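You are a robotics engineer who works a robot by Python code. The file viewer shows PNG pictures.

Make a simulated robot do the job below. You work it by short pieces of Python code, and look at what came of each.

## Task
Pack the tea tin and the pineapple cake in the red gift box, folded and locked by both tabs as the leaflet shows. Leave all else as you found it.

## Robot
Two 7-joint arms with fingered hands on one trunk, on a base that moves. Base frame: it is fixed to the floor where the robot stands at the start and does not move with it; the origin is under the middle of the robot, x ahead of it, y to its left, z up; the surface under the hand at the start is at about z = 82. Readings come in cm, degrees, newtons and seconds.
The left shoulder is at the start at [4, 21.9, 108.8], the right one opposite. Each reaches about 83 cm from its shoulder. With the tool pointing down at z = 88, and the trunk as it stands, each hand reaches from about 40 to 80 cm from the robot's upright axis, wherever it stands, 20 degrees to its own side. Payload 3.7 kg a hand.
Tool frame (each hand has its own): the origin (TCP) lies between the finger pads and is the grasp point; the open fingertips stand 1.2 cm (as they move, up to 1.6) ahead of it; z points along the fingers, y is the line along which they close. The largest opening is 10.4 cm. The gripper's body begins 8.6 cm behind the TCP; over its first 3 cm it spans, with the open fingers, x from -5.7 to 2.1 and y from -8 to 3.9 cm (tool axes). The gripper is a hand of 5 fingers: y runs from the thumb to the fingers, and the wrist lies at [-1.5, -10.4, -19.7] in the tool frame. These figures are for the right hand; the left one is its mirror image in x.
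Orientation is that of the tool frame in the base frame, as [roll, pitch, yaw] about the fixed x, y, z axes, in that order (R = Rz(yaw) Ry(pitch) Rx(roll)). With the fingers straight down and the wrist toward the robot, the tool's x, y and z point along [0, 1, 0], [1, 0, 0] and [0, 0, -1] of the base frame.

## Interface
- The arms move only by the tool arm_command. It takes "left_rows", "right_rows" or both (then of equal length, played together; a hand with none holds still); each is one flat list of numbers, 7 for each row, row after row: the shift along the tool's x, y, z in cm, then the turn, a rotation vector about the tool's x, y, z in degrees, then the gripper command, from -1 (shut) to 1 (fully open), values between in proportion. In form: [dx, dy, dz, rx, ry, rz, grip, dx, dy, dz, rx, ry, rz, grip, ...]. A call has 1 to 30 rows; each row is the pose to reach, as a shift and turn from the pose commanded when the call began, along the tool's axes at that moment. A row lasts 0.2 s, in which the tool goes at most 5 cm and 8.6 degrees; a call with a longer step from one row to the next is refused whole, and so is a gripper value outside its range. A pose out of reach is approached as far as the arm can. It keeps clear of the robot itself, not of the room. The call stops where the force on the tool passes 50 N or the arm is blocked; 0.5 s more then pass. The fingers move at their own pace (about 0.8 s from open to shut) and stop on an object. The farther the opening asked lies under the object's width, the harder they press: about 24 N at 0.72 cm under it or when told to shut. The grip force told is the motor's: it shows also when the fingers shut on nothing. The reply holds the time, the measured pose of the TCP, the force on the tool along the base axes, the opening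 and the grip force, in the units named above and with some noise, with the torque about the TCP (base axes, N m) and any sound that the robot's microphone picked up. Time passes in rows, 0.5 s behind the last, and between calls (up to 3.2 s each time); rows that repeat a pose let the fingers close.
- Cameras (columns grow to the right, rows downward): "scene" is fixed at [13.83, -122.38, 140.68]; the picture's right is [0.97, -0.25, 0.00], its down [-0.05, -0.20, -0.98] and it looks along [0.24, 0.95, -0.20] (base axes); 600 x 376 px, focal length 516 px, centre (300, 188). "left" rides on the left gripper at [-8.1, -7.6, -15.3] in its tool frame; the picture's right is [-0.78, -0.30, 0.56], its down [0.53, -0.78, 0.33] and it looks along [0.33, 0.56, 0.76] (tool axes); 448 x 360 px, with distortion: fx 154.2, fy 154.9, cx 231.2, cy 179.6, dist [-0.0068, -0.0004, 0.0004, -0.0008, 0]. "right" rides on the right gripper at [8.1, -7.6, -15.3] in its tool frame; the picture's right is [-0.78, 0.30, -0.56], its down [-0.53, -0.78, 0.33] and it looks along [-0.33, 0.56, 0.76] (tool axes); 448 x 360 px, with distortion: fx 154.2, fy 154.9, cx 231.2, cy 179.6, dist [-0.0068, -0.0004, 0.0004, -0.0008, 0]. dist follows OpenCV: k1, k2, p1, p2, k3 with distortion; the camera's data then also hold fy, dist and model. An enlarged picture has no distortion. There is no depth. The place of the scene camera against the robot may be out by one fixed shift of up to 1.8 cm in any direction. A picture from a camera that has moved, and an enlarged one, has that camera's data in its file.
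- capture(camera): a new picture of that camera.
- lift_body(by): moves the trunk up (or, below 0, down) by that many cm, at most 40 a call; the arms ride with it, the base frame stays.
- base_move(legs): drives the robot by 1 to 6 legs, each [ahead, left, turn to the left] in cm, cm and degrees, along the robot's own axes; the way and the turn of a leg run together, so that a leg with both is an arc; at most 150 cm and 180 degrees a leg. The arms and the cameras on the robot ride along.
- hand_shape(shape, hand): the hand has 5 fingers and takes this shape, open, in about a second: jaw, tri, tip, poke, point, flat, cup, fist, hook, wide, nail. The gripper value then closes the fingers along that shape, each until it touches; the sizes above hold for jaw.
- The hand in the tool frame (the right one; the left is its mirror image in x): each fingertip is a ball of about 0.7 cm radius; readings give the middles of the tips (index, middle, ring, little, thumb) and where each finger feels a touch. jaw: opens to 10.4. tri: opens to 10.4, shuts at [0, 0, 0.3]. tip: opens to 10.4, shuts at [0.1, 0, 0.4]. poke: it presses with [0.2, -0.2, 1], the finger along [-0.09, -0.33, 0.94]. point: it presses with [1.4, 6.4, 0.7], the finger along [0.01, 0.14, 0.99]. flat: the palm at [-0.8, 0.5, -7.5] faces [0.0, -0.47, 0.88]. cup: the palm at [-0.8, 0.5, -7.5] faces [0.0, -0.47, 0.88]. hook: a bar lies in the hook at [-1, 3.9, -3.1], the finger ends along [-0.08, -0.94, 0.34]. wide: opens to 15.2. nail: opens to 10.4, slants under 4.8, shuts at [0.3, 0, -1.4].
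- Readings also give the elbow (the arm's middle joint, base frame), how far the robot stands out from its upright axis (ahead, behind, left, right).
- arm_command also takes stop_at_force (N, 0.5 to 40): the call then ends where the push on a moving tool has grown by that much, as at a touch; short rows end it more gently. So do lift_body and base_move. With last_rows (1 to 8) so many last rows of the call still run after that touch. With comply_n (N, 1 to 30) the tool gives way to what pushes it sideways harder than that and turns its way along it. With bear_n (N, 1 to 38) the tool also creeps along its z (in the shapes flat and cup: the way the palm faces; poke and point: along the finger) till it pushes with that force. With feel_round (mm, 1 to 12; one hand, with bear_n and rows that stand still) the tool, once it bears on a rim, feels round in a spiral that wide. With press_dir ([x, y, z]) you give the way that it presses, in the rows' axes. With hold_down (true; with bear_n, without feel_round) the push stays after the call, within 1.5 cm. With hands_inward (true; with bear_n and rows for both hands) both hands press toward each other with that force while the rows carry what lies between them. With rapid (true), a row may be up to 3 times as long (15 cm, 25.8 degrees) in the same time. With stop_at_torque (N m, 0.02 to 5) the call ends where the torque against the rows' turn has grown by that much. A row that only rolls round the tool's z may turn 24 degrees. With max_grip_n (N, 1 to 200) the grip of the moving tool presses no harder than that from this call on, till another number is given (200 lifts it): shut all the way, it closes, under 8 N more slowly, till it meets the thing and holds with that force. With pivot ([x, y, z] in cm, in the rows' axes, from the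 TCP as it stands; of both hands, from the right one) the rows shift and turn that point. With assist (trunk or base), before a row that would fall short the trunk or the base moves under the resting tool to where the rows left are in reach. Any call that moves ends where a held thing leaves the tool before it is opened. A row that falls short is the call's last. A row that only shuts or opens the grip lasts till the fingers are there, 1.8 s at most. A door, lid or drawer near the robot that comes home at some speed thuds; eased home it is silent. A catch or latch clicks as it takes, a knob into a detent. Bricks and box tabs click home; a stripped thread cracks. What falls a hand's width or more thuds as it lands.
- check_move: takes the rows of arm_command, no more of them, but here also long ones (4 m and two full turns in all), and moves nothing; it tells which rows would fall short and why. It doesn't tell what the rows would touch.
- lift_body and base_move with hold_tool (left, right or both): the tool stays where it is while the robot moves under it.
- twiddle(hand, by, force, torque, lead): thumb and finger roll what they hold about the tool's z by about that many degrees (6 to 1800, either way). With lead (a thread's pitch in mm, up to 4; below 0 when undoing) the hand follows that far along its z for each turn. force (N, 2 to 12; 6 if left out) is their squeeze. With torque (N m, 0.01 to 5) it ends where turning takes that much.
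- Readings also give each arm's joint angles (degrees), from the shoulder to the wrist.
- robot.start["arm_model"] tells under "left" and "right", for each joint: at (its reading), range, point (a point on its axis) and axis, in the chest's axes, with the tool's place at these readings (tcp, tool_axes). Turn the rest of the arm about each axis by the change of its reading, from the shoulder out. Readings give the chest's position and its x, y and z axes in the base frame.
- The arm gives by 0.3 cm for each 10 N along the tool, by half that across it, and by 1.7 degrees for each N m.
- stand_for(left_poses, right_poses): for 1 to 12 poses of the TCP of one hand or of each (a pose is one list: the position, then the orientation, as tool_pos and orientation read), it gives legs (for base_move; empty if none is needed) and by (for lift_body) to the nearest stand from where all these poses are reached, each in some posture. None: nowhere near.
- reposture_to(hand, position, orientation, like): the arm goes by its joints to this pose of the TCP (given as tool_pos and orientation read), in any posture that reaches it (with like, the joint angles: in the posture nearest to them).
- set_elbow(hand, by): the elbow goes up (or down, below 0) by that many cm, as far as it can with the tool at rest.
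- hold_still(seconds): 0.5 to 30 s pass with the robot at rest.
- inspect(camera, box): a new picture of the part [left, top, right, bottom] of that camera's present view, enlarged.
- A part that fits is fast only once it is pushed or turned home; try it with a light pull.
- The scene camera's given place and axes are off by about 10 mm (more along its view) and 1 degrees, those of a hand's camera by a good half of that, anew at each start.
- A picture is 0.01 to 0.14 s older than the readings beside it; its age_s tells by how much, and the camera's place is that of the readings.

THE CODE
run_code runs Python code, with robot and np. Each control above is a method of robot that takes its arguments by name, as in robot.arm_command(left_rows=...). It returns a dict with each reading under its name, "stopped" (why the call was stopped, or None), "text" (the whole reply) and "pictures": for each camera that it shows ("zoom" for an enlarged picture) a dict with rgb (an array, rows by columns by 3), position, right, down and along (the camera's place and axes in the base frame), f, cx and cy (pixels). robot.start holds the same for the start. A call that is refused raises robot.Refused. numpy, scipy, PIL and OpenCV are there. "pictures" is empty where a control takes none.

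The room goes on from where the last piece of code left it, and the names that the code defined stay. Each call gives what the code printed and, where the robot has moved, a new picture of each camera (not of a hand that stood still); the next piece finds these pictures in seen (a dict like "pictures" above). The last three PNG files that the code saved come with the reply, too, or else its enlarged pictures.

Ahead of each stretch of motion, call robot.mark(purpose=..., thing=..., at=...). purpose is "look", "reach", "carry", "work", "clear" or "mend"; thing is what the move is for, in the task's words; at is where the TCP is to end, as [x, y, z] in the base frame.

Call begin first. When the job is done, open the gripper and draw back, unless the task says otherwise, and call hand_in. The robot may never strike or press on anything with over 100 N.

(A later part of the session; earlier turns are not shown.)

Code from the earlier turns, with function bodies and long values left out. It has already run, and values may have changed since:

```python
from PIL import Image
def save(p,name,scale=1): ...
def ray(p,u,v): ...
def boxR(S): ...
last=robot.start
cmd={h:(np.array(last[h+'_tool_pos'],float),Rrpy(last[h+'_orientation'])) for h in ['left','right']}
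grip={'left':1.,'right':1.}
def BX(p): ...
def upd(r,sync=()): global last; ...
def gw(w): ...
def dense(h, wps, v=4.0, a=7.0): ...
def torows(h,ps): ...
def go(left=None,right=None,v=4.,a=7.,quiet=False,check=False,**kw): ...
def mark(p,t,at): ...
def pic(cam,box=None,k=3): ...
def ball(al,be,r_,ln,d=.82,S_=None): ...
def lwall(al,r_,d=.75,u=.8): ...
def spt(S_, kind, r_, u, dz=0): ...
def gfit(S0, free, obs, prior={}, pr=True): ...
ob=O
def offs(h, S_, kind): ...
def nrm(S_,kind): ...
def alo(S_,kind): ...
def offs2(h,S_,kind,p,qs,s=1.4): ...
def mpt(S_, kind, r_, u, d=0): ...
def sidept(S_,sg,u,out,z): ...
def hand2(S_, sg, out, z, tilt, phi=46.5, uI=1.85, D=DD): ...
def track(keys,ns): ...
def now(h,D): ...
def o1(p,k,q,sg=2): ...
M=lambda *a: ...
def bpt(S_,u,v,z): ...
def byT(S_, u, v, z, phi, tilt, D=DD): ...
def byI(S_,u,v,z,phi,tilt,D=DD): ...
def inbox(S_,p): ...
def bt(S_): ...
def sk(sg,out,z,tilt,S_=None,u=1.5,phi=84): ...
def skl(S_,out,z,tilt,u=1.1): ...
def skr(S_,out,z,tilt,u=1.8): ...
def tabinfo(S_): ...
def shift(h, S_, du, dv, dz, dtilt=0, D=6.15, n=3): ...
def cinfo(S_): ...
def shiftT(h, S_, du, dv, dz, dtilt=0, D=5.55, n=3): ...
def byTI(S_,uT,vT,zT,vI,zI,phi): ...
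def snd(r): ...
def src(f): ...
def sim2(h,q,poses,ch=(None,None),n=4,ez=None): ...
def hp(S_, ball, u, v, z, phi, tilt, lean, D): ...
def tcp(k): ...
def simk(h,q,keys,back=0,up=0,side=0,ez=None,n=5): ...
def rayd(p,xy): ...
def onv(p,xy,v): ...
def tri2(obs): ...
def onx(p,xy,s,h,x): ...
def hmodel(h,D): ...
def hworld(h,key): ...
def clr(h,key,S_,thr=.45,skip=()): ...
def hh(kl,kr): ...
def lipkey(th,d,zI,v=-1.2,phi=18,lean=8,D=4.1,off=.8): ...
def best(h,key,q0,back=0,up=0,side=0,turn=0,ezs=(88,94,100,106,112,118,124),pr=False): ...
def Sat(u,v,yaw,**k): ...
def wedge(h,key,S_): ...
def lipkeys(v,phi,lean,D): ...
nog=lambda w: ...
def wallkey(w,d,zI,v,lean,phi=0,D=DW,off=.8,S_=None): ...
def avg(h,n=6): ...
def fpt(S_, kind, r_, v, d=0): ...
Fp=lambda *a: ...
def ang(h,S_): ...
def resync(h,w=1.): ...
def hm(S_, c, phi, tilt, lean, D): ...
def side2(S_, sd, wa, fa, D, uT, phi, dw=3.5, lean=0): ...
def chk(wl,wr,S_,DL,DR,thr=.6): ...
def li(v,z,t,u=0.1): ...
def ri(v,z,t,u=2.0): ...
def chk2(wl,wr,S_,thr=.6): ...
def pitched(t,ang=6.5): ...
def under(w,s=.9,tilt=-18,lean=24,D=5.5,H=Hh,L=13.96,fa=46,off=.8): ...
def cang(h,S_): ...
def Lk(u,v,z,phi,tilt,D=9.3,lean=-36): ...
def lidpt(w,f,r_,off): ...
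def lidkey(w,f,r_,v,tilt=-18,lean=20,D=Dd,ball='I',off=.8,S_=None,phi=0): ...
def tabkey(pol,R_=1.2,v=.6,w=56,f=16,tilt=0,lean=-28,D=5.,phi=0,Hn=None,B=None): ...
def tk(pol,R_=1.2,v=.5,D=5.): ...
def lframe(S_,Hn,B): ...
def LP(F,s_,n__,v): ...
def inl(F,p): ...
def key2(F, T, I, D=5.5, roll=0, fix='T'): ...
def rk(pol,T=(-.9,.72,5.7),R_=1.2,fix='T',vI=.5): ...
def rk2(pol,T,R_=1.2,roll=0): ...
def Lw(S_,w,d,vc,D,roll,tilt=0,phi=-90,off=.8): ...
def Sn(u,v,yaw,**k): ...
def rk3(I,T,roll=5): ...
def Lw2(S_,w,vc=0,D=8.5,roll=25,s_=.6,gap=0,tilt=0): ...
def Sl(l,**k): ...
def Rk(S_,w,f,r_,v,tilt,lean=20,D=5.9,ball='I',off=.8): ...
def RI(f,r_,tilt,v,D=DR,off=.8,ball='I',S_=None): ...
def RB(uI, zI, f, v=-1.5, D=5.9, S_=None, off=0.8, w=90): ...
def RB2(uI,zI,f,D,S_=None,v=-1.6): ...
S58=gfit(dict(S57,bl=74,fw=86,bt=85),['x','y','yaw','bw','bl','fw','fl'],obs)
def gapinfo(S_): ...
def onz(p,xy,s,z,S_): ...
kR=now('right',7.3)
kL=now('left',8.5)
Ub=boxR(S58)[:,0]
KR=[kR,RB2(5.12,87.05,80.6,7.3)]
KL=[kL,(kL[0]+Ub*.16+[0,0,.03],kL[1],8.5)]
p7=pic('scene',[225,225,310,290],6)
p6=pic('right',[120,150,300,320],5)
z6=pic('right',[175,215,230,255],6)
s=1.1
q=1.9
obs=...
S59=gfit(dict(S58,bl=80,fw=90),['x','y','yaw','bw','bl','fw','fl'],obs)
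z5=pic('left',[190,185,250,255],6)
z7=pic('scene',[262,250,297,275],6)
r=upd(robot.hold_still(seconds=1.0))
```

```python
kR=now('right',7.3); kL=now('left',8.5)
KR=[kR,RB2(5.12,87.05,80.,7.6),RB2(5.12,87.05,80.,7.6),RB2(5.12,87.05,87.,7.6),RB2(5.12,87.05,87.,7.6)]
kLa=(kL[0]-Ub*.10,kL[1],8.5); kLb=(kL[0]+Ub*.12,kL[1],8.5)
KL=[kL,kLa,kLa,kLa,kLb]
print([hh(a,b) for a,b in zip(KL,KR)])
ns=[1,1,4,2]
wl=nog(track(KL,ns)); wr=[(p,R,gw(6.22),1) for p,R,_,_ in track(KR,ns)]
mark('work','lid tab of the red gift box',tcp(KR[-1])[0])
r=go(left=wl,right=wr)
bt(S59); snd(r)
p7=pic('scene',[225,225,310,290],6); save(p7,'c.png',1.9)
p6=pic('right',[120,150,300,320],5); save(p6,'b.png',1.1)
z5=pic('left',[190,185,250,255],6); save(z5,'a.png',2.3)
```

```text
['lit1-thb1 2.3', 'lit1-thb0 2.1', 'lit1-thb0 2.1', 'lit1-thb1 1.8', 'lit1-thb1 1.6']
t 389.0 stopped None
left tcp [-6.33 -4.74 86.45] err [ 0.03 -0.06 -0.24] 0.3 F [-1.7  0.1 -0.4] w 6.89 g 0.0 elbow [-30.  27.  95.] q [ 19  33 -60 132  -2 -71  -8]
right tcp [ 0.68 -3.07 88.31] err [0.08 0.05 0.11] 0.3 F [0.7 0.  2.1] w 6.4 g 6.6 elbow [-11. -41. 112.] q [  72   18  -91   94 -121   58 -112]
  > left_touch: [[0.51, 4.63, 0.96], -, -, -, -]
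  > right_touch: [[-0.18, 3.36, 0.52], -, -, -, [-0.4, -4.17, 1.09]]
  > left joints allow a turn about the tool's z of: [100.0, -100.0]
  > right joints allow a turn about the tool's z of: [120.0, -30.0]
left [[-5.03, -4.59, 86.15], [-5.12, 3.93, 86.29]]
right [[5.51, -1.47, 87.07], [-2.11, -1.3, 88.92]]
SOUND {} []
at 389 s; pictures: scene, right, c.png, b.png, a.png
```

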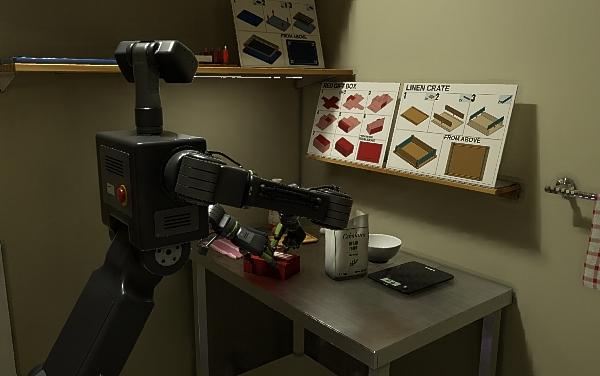

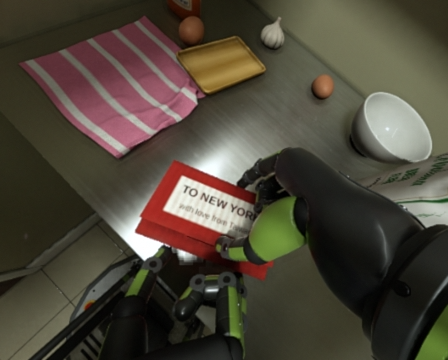

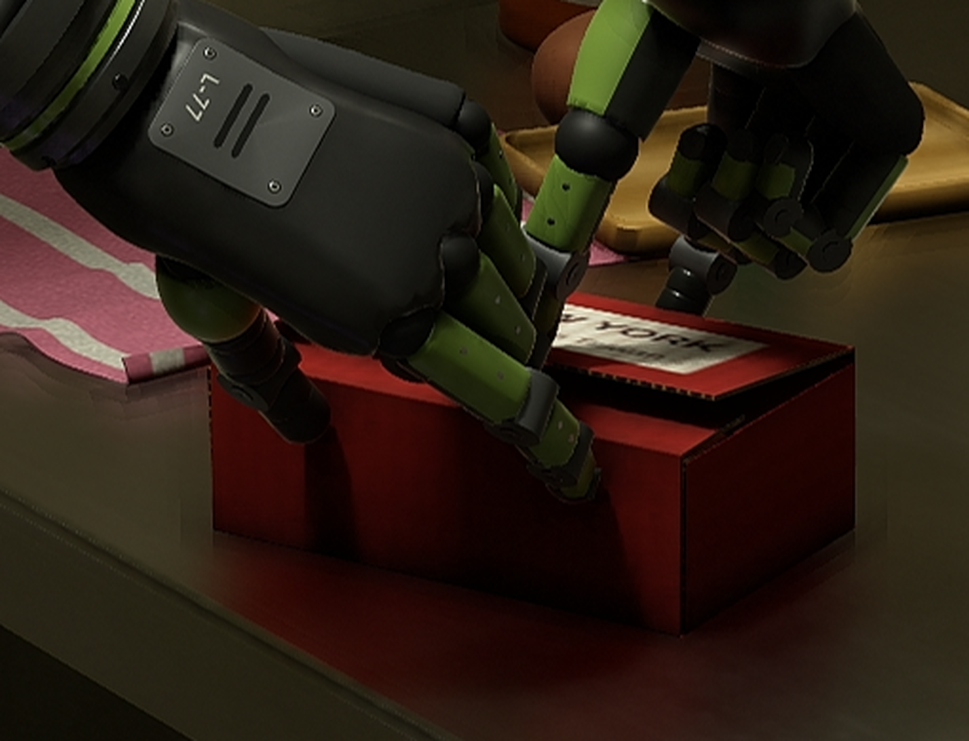

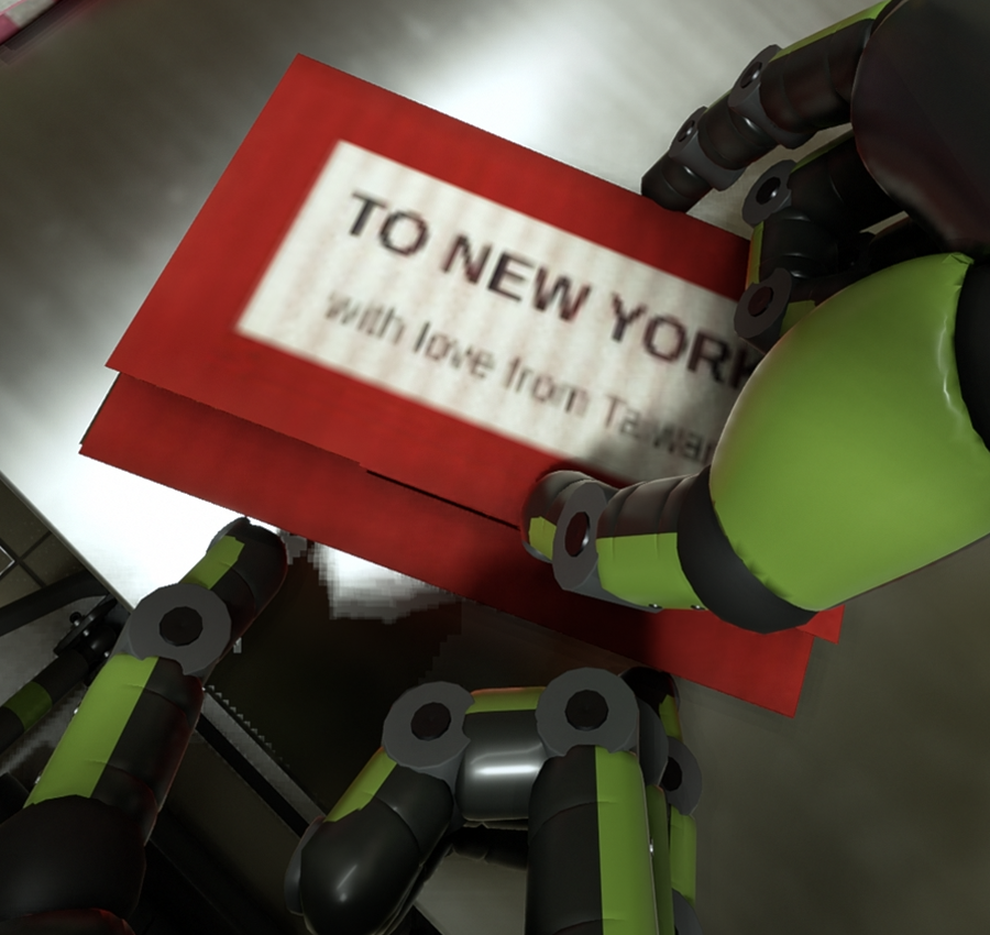

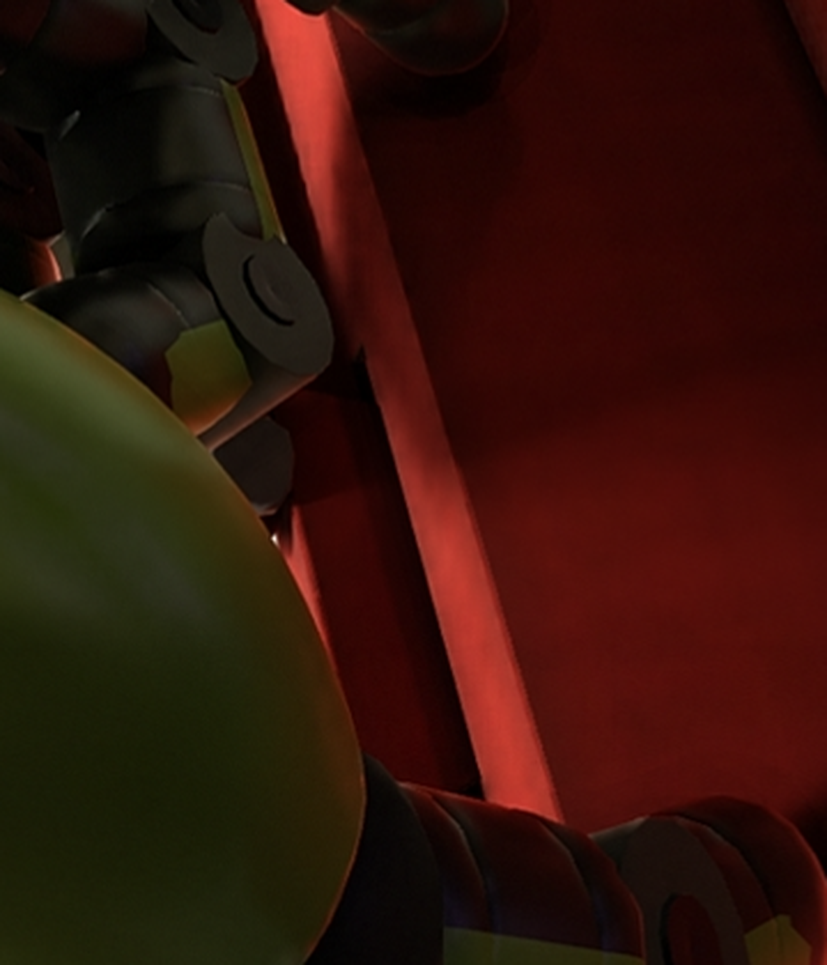

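```python
s=1.1; q=1.9
obs=[ob(p6,'BWL',(299,53),s),ob(p6,'LidL',(105,364),s),ob(p6,'LidR',(839,643),s),ob(p6,'FWL',(79,452),s),ob(p6,'FWR',(794,717),s),
 ob(p7,'LidR',(717,399),q),ob(p7,'BWR',(855,347),q),ob(p7,'FBR',(855,525),q),ob(p7,'FFR',(682,634),q),ob(p7,'FFL',(213,529),q),ob(p7,'FWR',(681,456),q),ob(p7,'LipR',(746,416),q),ob(p7,'FWL',(208,365),q)]
S60=gfit(dict(S59,bl=82),['x','y','yaw','bw','bl','fw','fl'],obs); gapinfo(S60); bt(S60)
z6=pic('right',[175,215,230,255],6); save(z6,'a.png',2.9)
def boost(p,name,scale,g=.45):
    im=np.asarray(p['rgb']).astype(np.float32)/255; im=np.clip(im**g*1.15,0,1)
    Image.fromarray((im*255).astype(np.uint8)).resize((int(im.shape[1]*scale),int(im.shape[0]*scale)),Image.LANCZOS).save(name)
zs=[pic('left',[200,200,240,250],6) for _ in range(4)]; zz=dict(zs[0],rgb=np.mean([z['rgb'] for z in zs],0)); boost(zz,'b.png',3.2)
zs=[pic('scene',[265,250,300,275],6) for _ in range(4)]; zz7=dict(zs[0],rgb=np.mean([z['rgb'] for z in zs],0)); boost(zz7,'c.png',4.5)
print([l for l in last['text'].split('\n') if any(k in l for k in ('fingertips','force','width','touch'))])
```

```text
x=42.65 y=29.32 yaw=45.50 bw=88.97 bl=84.67 fw=89.80 fl=88.19 | centre [-1.27 -2.23 82.2 ] turn 22.0 [-1.7, 0.8, 0.3, -0.4, -0.6, -0.1, -0.3, -0.2, -0.5, 0.5, 0.4, -0.9, 0.8, -0.4, -0.4, 2.6, 0.9, 1.8, 1.0, 0.0, 1.2, 0.1, 0.5, -0.0, 1.7, -3.9]
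tip [-3.02 87.21] slot [-3.01 87.27] [-2.56 87.28] tip - slot mid -0.24
left [[-5.3, -4.65, 86.15], [-5.5, 3.87, 86.29]]
right [[5.2, -1.41, 87.07], [-2.43, -1.33, 88.92]]
['left_ft_force: [-1.6, -0.6, -0.4]', 'left_width: 6.89', 'left_gripper_force: 0.0', 'left_fingertips: [[0.03, 4.22, 0.39], [0.81, -0.4, -4.65], [2.44, -0.67, -5.47], [3.58, -0.97, -6.07], [0.04, -4.3, 0.26]]', 'left_touch: [[0.51, 4.63, 0.96], -, -, -, -]', 'right_ft_force: [0.6, 0.3, 2.1]', 'right_width: 6.4', 'right_gripper_force: 6.6', 'right_fingertips: [[0.04, 3.89, 0.41], [-0.91, -0.36, -5.47], [-2.35, -0.72, -6.22], [-3.56, -0.78, -6.8], [0.0, -3.96, 0.31]]', 'right_touch: [[-0.18, 3.36, 0.52], -, -, -, [-0.4, -4.17, 1.09]]']
at 389 s; pictures: a.png, b.png, c.png
```

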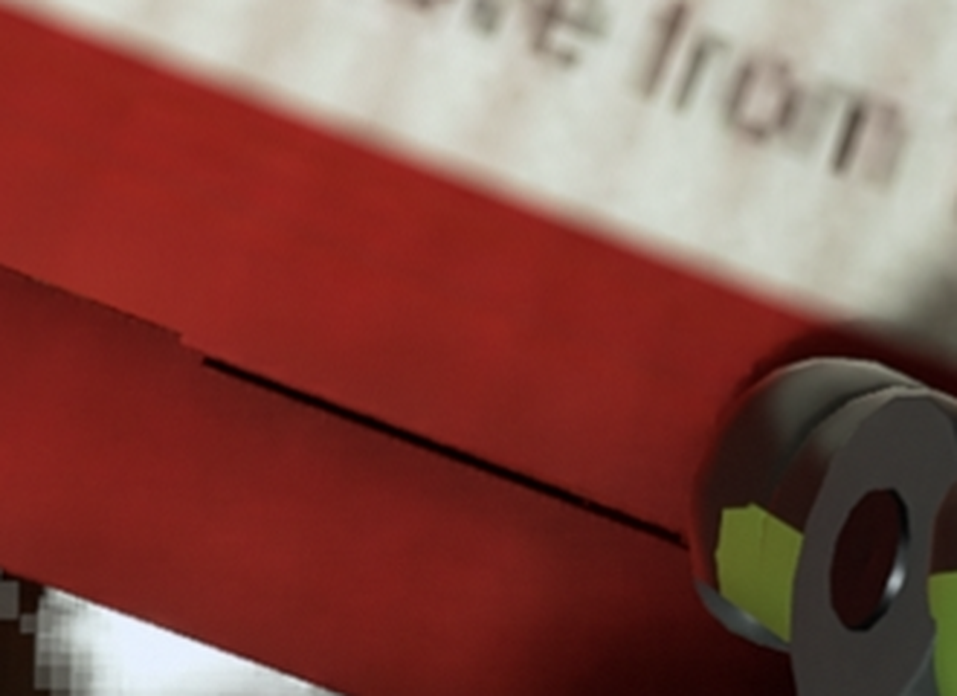

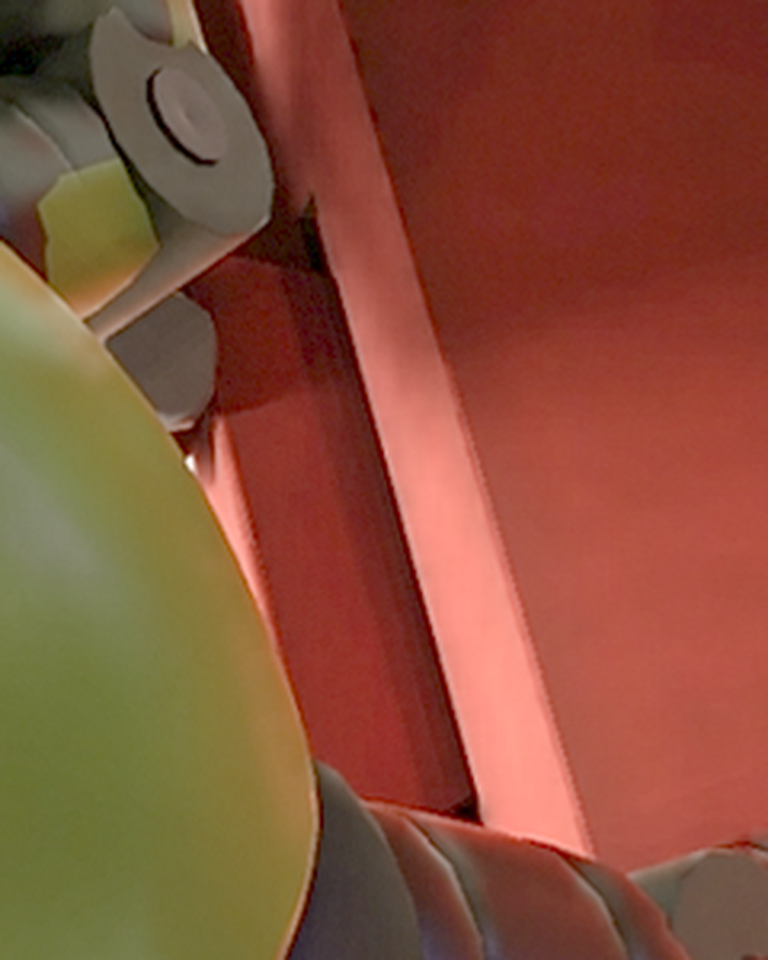

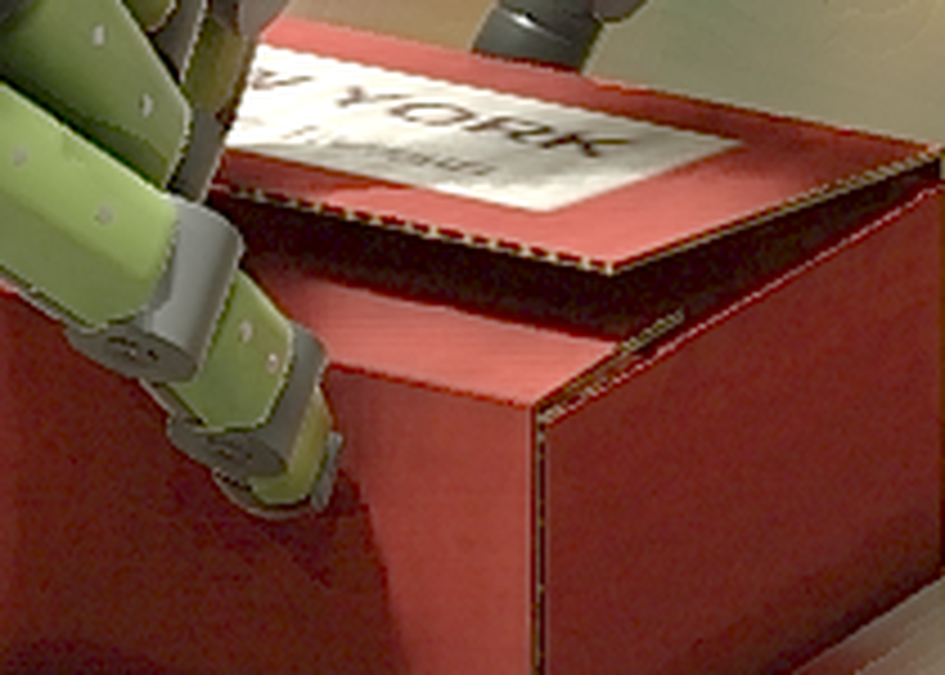

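```python
p0,R0=cmd['right']
tgt=p0+np.array([0,0,-.95])
mark('work','lid tab of the red gift box',tgt)
r=go(right=[(tgt,R0,None,5)],stop_at_force=7)
bt(S60); snd(r)
print([l for l in r['text'].split('\n') if any(k in l for k in ('force','width','touch'))])
p7=pic('scene',[225,225,310,290],6); save(p7,'c.png',1.9)
p6=pic('right',[120,150,300,320],5); save(p6,'b.png',1.1)
z5=pic('left',[150,160,310,360],4); boost(z5,'a.png',1.2,.6)
```

```text
t 390.5 stopped None
right tcp [ 0.67 -3.13 87.51] err [ 0.07 -0.02  0.26] 0.4 F [ 1.3 -0.5  2.6] w 6.34 g 4.3 elbow [-11. -40. 111.] q [  71   18  -91   93 -121   57 -112]
  > left_touch: [[0.48, 4.77, 1.02], -, -, -, -]
  > right_touch: [[0.09, 3.39, 0.46], -, -, -, [-0.42, -3.95, 1.01]]
  > right joints allow a turn about the tool's z of: [110.0, -30.0]
  > heard: click
left [[-5.36, -4.42, 86.17], [-5.53, 4.04, 86.42]]
right [[5.23, -1.53, 86.27], [-2.46, -1.38, 88.11]]
SOUND {'heard': 'click'} ['heard: click']
['left_ft_force: [0.0, -0.1, 0.7]', 'left_width: 7.41', 'left_gripper_force: 0.1', 'left_touch: [[0.48, 4.77, 1.02], -, -, -, -]', 'right_ft_force: [1.4, 0.1, 2.6]', 'right_width: 6.34', 'right_gripper_force: 4.3', 'right_touch: [[0.09, 3.39, 0.46], -, -, -, [-0.42, -3.95, 1.01]]']
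at 390 s; pictures: scene, right, left, c.png, b.png, a.png
```

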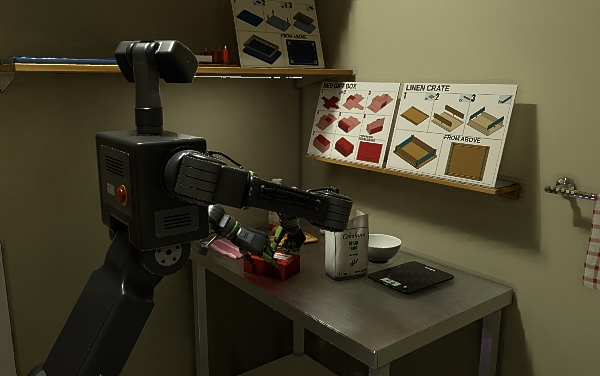

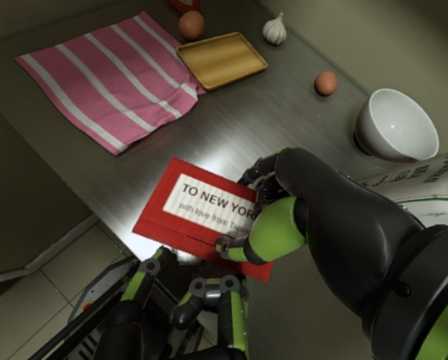

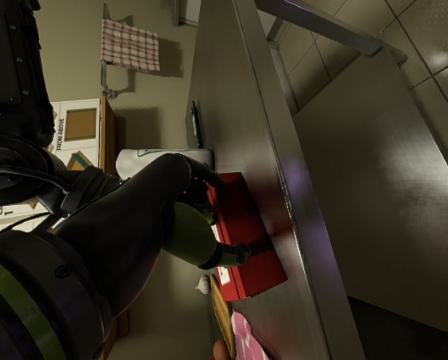

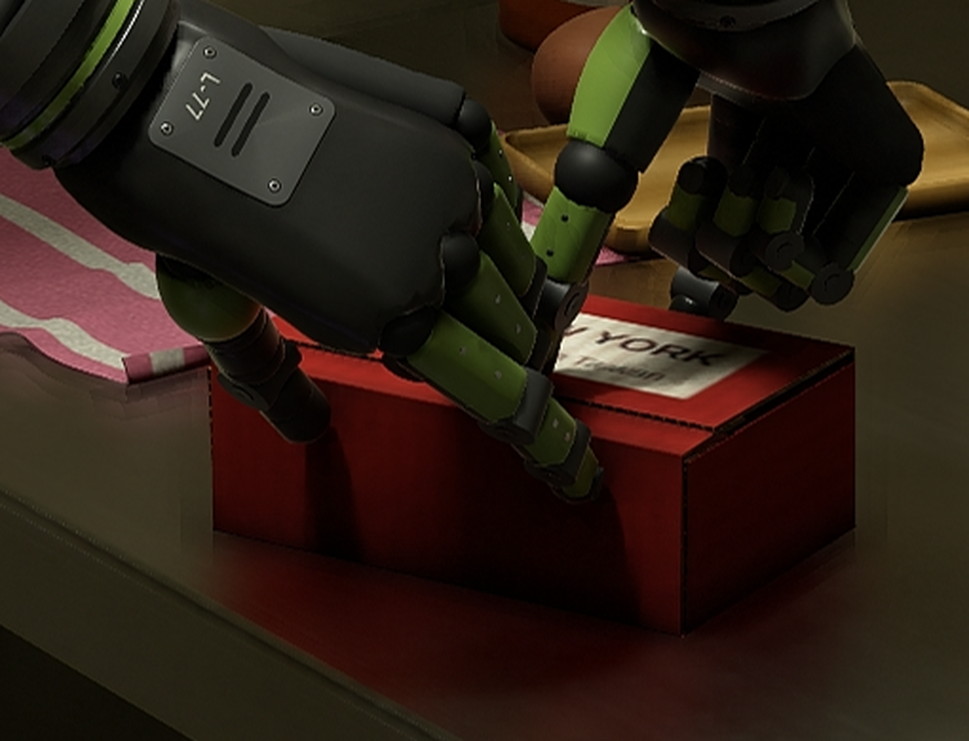

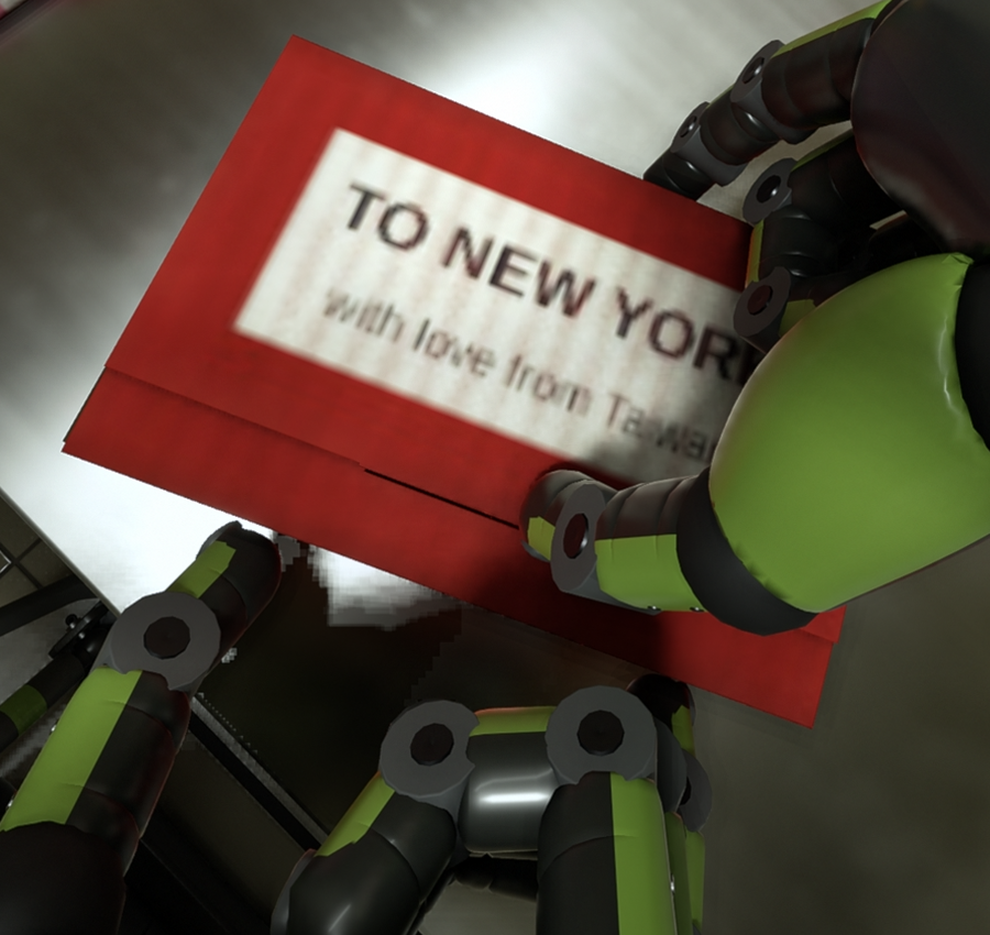

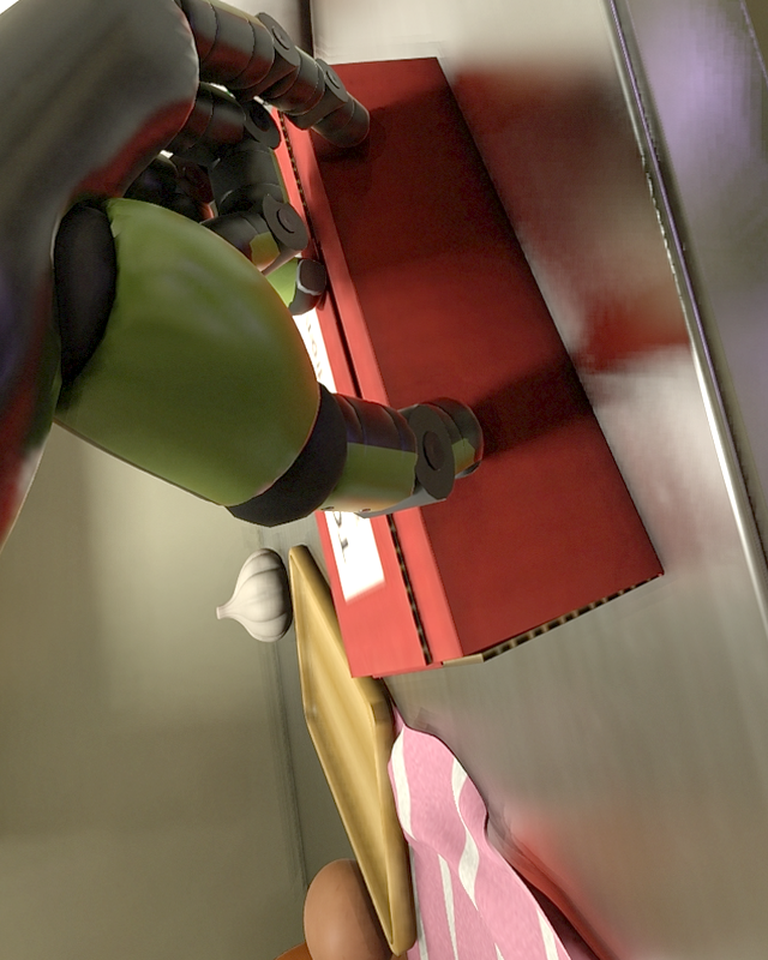

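```python
Ub=boxR(S60)[:,0]
p0,R0=cmd['right']; q0,Q0=cmd['left']
wr=[(p0+Ub*.2+[0,0,.35],R0,gw(7.2),1),(p0+Ub*.5+[0,0,1.3],R0,gw(7.2),1),(p0+Ub*.8+[0,0,3.2],R0,gw(7.2),2)]
wl=[(q0,Q0,None,1),(q0-Ub*.4,Q0,None,1),(q0-Ub*2.0+[0,0,.5],Q0,None,2)]
mark('clear','red gift box',wr[-1][0])
r=go(left=wl,right=wr)
snd(r)
p7=pic('scene',[225,225,310,290],6); save(p7,'c.png',1.9)
p6=pic('right',[130,160,300,310],6); save(p6,'b.png',1.)
z5=pic('left',[150,160,310,360],4); boost(z5,'a.png',1.2,.6)
```

```text
t 391.8 stopped None
left tcp [-8.15 -5.49 87.12] err [ 0.07 -0.06 -0.07] 0.2 F [ 0.7  0.4 -0.5] w 6.94 g 0.1 elbow [-31.  26.  95.] q [ 17  32 -62 135  -5 -74  -7]
right tcp [ 1.38 -2.74 90.49] err [0.03 0.08 0.04] 0.7 F [ 0.7 -0.5 -0.3] w 7.11 g 0.1 elbow [-10. -40. 113.] q [  74   18  -90   93 -118   60 -113]
  > left joints allow a turn about the tool's z of: [230.0, -100.0]
  > right joints allow a turn about the tool's z of: [110.0, -30.0]
SOUND {} []
at 392 s; pictures: scene, right, left, c.png, b.png, a.png
```

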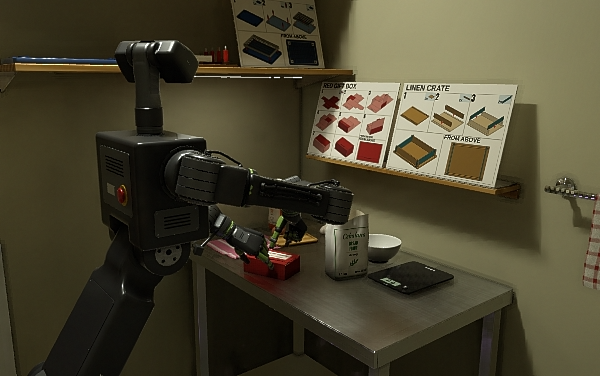

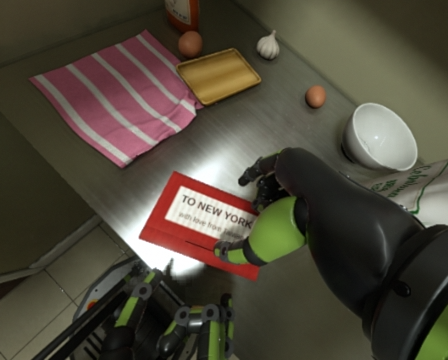

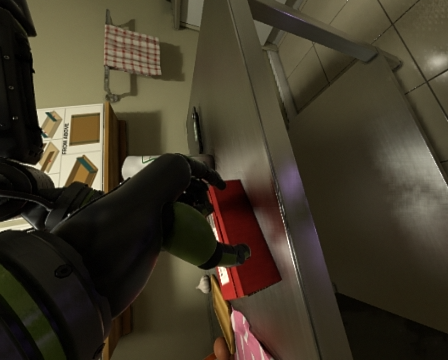

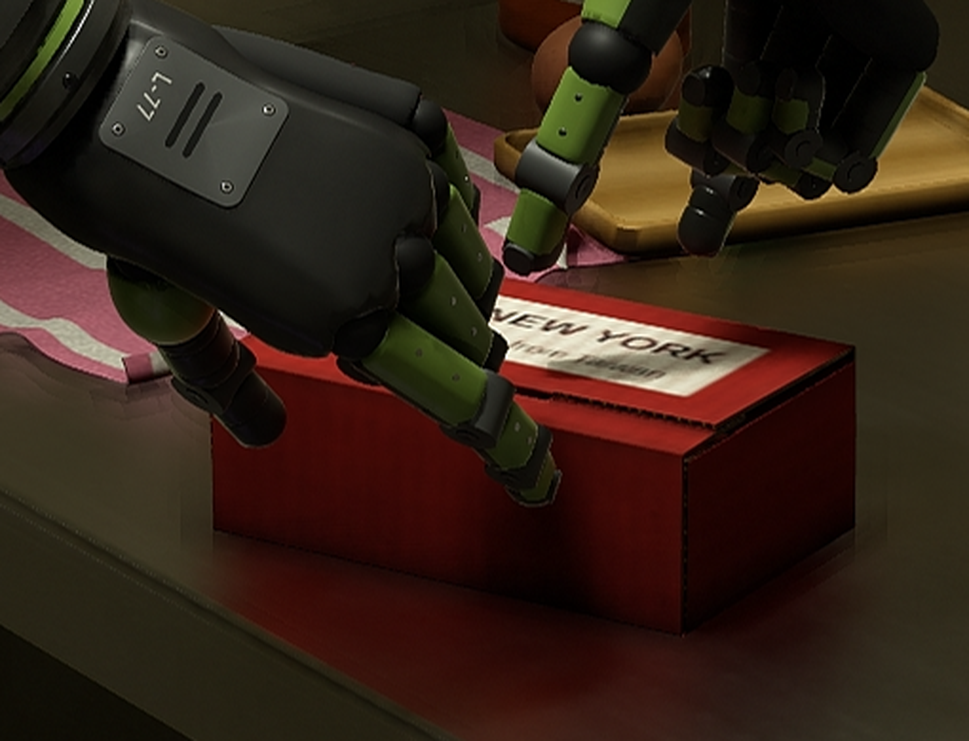

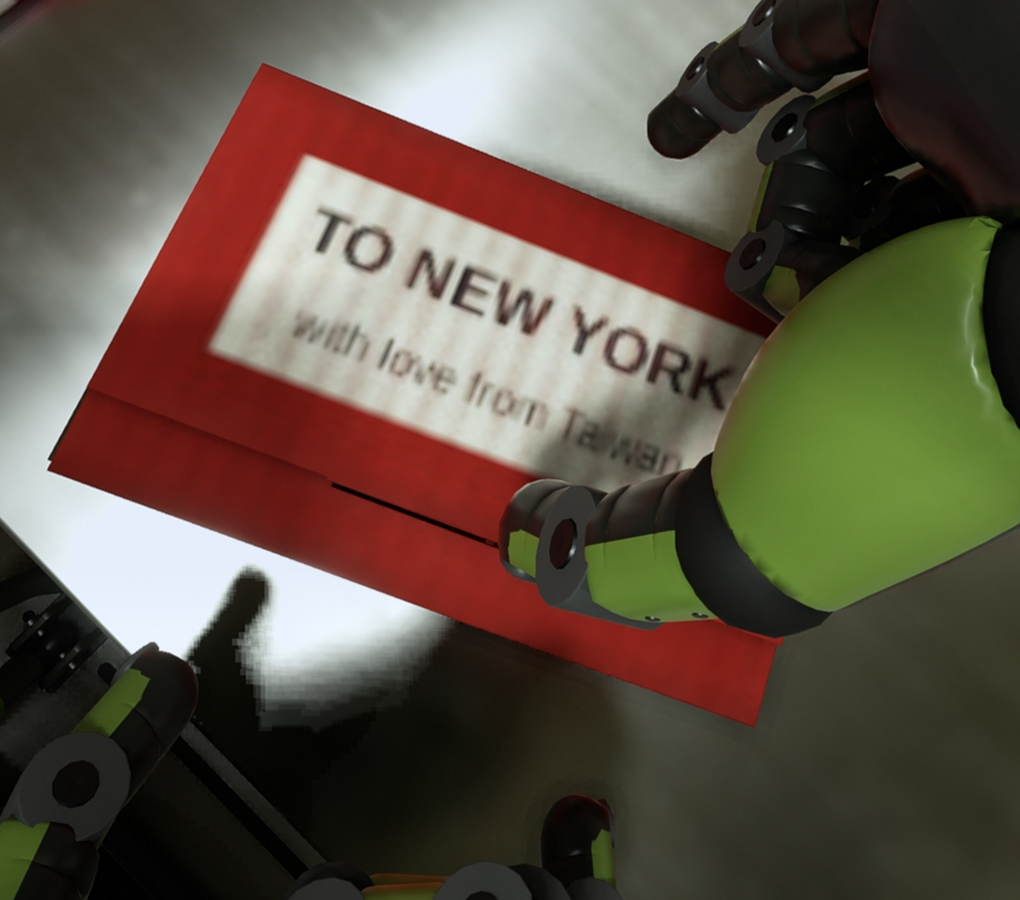

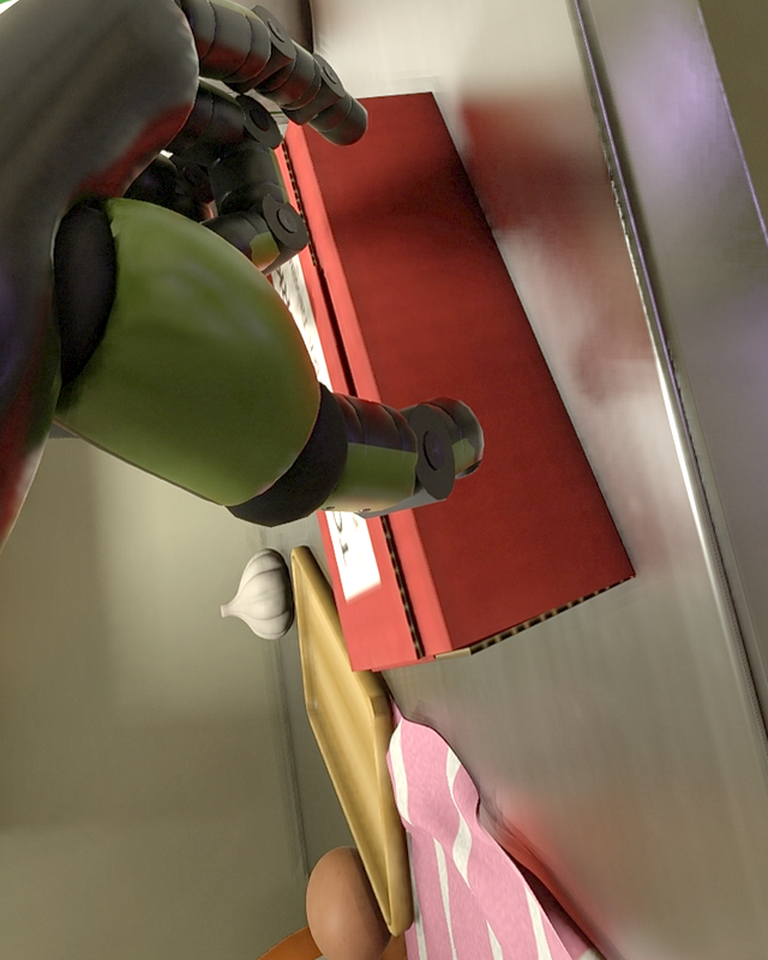

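```python
kL=now('left',8.5); kR=now('right',8.6)
ST=Sn(0,0,0)
KL=[kL,hm(ST,(-11.5,-1,90),-64,4,32,10),hm(ST,(-11.5,9,96),-52,8,10,11.8)]
an=cang('right',ST); print(an)
KR=[kR,hm(ST,(1.0,-4,96),an[0],an[1],an[2],10),hm(ST,(-3,-10,103),an[0]-6,an[1]-3,an[2],11.8)]
wl=track(KL,[3,4]); wr=track(KR,[3,4])
chk2(wl,wr,dict(S60,bl=91,bw=90,fw=90),2.)
simk('left',np.array(last['left_joint angles']),KL); simk('right',np.array(last['right_joint angles']),KR)
go(left=wl,right=wr,check=True)
```

```text
[ 21.03050983 -12.78393883  19.        ]
0  |  | lit1-thb0 3.8
1  |  | rng1-thb0 4.6
2  | flour:lit2=1.75 flour:palm0=1.90 | rng1-thb0 6.0
3  | flour:lit2=1.72 | idx1-thb0 6.2
4  |  | idx1-thb0 7.9
5  |  | idx1-thb0 11.1
6  |  | idx1-thb0 14.9
0 [ 17.  32. -62. 135.  -5. -74.  -7.] err 0.0 elbow [-31.  27.  95.] wrist [-23.  -0. 103.]
1 [ 14.  44. -55. 143.   4. -73.   0.] err 2.99 elbow [-33.  32.  98.] wrist [-24.   5. 106.]
2 [ 15.  84. -32. 143.  52. -43.  15.] err 3.4 elbow [-37.  43. 117.] wrist [-20.  19. 114.]
0 [  75.   17.  -90.   93. -118.   60. -113.] err 0.0 elbow [-10. -40. 113.] wrist [ -2. -12. 110.]
1 [  80.   20.  -86.   98. -112.   65. -113.] err 0.0 elbow [-10. -42. 116.] wrist [ -2. -14. 116.]
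2 [  87.   31.  -81.  113. -104.   75. -104.] err 0.0 elbow [-12. -47. 120.] wrist [ -6. -19. 124.]
7 rows left hand would fall short: row 3, 4, 5, 6, 7 (row 3: joint 4 at its end (1 is at the shoulder); short by 1.5 cm and 2.0 degrees; the last pose is in reach with the trunk moved by -20.0 cm; with assist the robot looks for a place from which the rows are in reach)
left fingertips at the last pose, as now bent (base frame): [[32.6, 33.5, 96.5], [27.8, 36.1, 100.9], [28.1, 37.5, 102.0], [28.3, 38.6, 102.7], [25.1, 37.6, 95.4]]
right fingertips at the last pose, as now bent (base frame): [[47.4, 24.2, 101.8], [46.5, 20.2, 107.5], [47.5, 18.7, 108.0], [48.3, 17.7, 108.1], [40.9, 19.0, 104.3]]
at 392 s; pictures: scene
```

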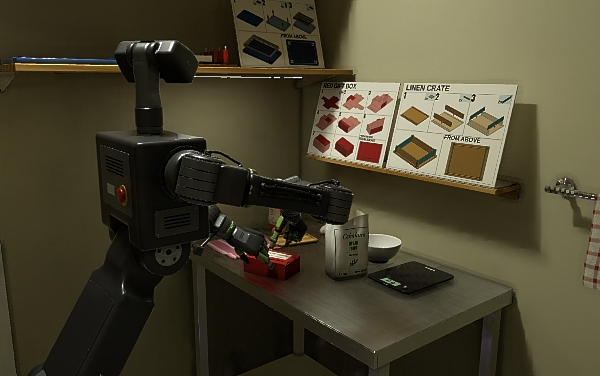

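```python
KL=[kL,hm(ST,(-8.8,-1.5,91.5),-66,2,24,10),hm(ST,(-3.5,14,100),-56,5,-2,11.8)]
KR=[kR,hm(ST,(0.,-3.2,96),an[0],an[1],an[2],10),hm(ST,(-5,-9,104),an[0]-6,an[1]-3,an[2],11.8)]
wl=track(KL,[3,5]); wr=track(KR,[3,5])
chk2(wl,wr,dict(S60,bl=91,bw=90,fw=90),2.5)
simk('left',np.array(last['left_joint angles']),KL); simk('right',np.array(last['right_joint angles']),KR)
go(left=wl,right=wr,check=True)
```

```text
0 FW:idx0=2.08 FW:thb0=2.28 Lip:idx0=2.08 Lip:thb0=2.28 |  | lit1-thb0 2.3
1  |  | rng1-thb0 1.6
2  |  | rng1-thb0 1.4
3  |  | idx1-thb0 1.6
4  |  | idx1-thb0 5.7
5  |  | idx0-idx0 8.0
6  |  | idx0-idx0 11.2
7  |  | idx0-idx0 15.2
0 [ 17.  32. -62. 135.  -5. -74.  -7.] err 0.0 elbow [-31.  27.  95.] wrist [-23.  -0. 103.]
1 [ 23.  42. -47. 142.  27. -76.  -4.] err 0.0 elbow [-29.  31.  99.] wrist [-20.   6. 110.]
2 [ 28.  67. -20. 118.  92. -69. -20.] err 0.0 elbow [-32.  40. 111.] wrist [ -8.  25. 119.]
0 [  75.   17.  -90.   93. -118.   60. -113.] err 0.0 elbow [-10. -40. 113.] wrist [ -2. -12. 110.]
1 [  80.   19.  -86.   99. -114.   66. -110.] err 0.0 elbow [-10. -41. 116.] wrist [ -3. -13. 116.]
2 [  88.   30.  -80.  116. -104.   77.  -99.] err 0.0 elbow [-12. -47. 120.] wrist [ -8. -18. 125.]
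8 rows every row is in reach
left fingertips at the last pose, as now bent (base frame): [[37.8, 41.0, 100.2], [34.1, 44.6, 104.9], [34.6, 46.2, 105.6], [35.0, 47.3, 106.1], [30.6, 45.6, 99.6]]
right fingertips at the last pose, as now bent (base frame): [[45.2, 24.4, 102.8], [44.2, 20.4, 108.5], [45.3, 18.9, 109.0], [46.0, 17.8, 109.1], [38.7, 19.2, 105.3]]
at 392 s; pictures: scene
```

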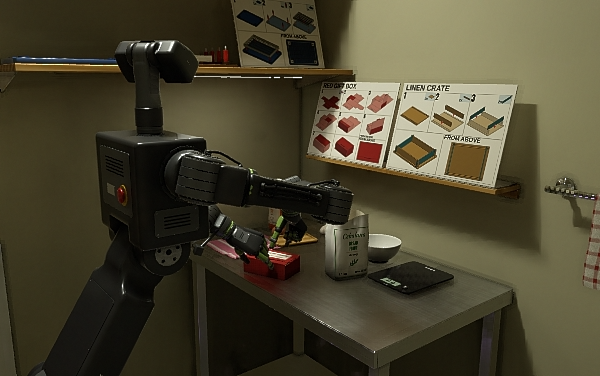

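```python
qL=np.array(last['left_joint angles'])
for c,ph_,ti,le in [((-4,10,96),-45,8,0),((-2,10,97),-40,15,0),((-1,12,96),-35,20,0),((-3,12,95),-40,25,5),((0,11,98),-30,15,-5),((-6,13,93),-50,25,10)]:
    print(c,ph_,ti,le)
    K=[kL,hm(ST,(-8.8,-1.,90.5),-64,6,26,10),hm(ST,c,ph_,ti,le,11.8)]
    simk('left',qL,K); print(clr('left',K[-1],dict(S60,bl=91,bw=90,fw=90),12))
```

```text
(-4, 10, 96) -45 8 0
0 [ 17.  32. -62. 135.  -5. -74.  -7.] err 0.0 elbow [-31.  27.  95.] wrist [-23.  -0. 103.]
1 [ 18.  45. -48. 142.  19. -68.  -1.] err 0.0 elbow [-32.  33.  99.] wrist [-21.   7. 108.]
2 [ 22.  67. -27. 129.  70. -56.   2.] err 0.0 elbow [-33.  40. 109.] wrist [-12.  20. 114.]
LW:idx0=9.31 LF:idx0=9.29 RF:idx0=11.39 Lip:idx0=10.20 BW:idx0=8.45 BW:mid2=11.75 Lid:idx0=8.45 Lid:mid2=11.75 Lid:thb0=11.97 cake:idx0=11.34
(-2, 10, 97) -40 15 0
0 [ 17.  32. -62. 135.  -5. -74.  -7.] err 0.0 elbow [-31.  27.  95.] wrist [-23.  -0. 103.]
1 [ 18.  45. -48. 142.  19. -68.  -1.] err 0.0 elbow [-32.  33.  99.] wrist [-21.   7. 108.]
2 [ 18.  68. -24. 129.  65. -48.   7.] err 0.0 elbow [-35.  40. 110.] wrist [-13.  21. 114.]
LW:idx0=11.24 LW:thb0=11.67 LF:idx0=11.20 LF:thb0=11.67 Lip:thb0=11.66 BW:idx0=10.36 BW:thb0=11.69 Lid:idx0=10.36 Lid:thb0=11.30
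(-1, 12, 96) -35 20 0
0 [ 17.  32. -62. 135.  -5. -74.  -7.] err 0.0 elbow [-31.  27.  95.] wrist [-23.  -0. 103.]
1 [ 18.  45. -48. 142.  19. -68.  -1.] err 0.0 elbow [-32.  33.  99.] wrist [-21.   7. 108.]
2 [ 10.  73. -22. 128.  58. -35.  13.] err 0.0 elbow [-37.  41. 111.] wrist [-14.  23. 111.]
LW:idx0=11.23 LW:thb0=11.53 LF:idx0=11.23 LF:thb0=11.53 Lip:thb0=11.95 BW:idx0=10.48 BW:thb0=11.39 Lid:idx0=10.48 Lid:thb0=11.26 table:thb0=11.24
(-3, 12, 95) -40 25 5
0 [ 17.  32. -62. 135.  -5. -74.  -7.] err 0.0 elbow [-31.  27.  95.] wrist [-23.  -0. 103.]
1 [ 18.  45. -48. 142.  19. -68.  -1.] err 0.0 elbow [-32.  33.  99.] wrist [-21.   7. 108.]
2 [ -4.  79. -19. 131.  43. -20.  21.] err 0.0 elbow [-39.  42. 114.] wrist [-17.  23. 109.]
LW:idx0=10.18 LW:thb0=11.43 LF:idx0=10.18 LF:thb0=11.43 Lip:thb0=11.60 Lip:idx0=11.92 BW:idx0=9.40 BW:thb0=11.69 Lid:idx0=9.40 Lid:thb0=11.28 table:thb0=9.76
(0, 11, 98) -30 15 -5
0 [ 17.  32. -62. 135.  -5. -74.  -7.] err 0.0 elbow [-31.  27.  95.] wrist [-23.  -0. 103.]
1 [ 18.  45. -48. 142.  19. -68.  -1.] err 0.0 elbow [-32.  33.  99.] wrist [-21.   7. 108.]
2 [ 19.  64. -21. 127.  62. -52.  16.] err 0.0 elbow [-34.  39. 108.] wrist [-12.  21. 114.]
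BW:thb0=11.83 Lid:thb0=11.72
(-6, 13, 93) -50 25 10
0 [ 17.  32. -62. 135.  -5. -74.  -7.] err 0.0 elbow [-31.  27.  95.] wrist [-23.  -0. 103.]
1 [ 18.  45. -48. 142.  19. -68.  -1.] err 0.0 elbow [-32.  33.  99.] wrist [-21.   7. 108.]
2 [-37.  89.   3. 130.  18.  -5.  40.] err 0.01 elbow [-39.  43. 119.] wrist [-19.  25. 107.]
LW:idx0=8.44 LF:idx0=8.44 FW:idx0=10.76 Lip:idx0=8.93 BW:idx0=7.87 BW:mid1=11.68 Lid:idx0=7.77 Lid:mid1=11.52 table:thb0=7.76 cake:idx0=11.38
at 392 s; pictures: none, as the robot has not moved
```

```python
pa=pic('scene',[0,150,230,376],3); boost(pa,'a.png',1.2,.6)
s0=np.asarray(robot.start['pictures']['scene']['rgb']); s1=np.asarray(robot.capture(camera='scene')['pictures']['scene']['rgb'])
im=np.vstack([s0[150:330,170:530],s1[150:330,170:530]]); Image.fromarray(im.astype(np.uint8)).resize((1080,1080),Image.LANCZOS).save('b.png')
Image.fromarray(np.asarray(s0).astype(np.uint8)).resize((1080,677),Image.LANCZOS).save('c.png')
ps=pic('scene')
for xy in [(3,248),(8,370)]:
    o,d=ray(ps,*xy); print([BX(o+d*t).round(0).tolist() for t in (100,125,150,175)])
```

```text
[[-78.0, -33.0, 114.0], [-75.0, -10.0, 107.0], [-72.0, 14.0, 100.0], [-69.0, 38.0, 93.0]]
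[[-80.0, -41.0, 96.0], [-77.0, -19.0, 84.0], [-75.0, 3.0, 72.0], [-73.0, 25.0, 61.0]]
at 392 s; pictures: a.png, b.png, c.png
```

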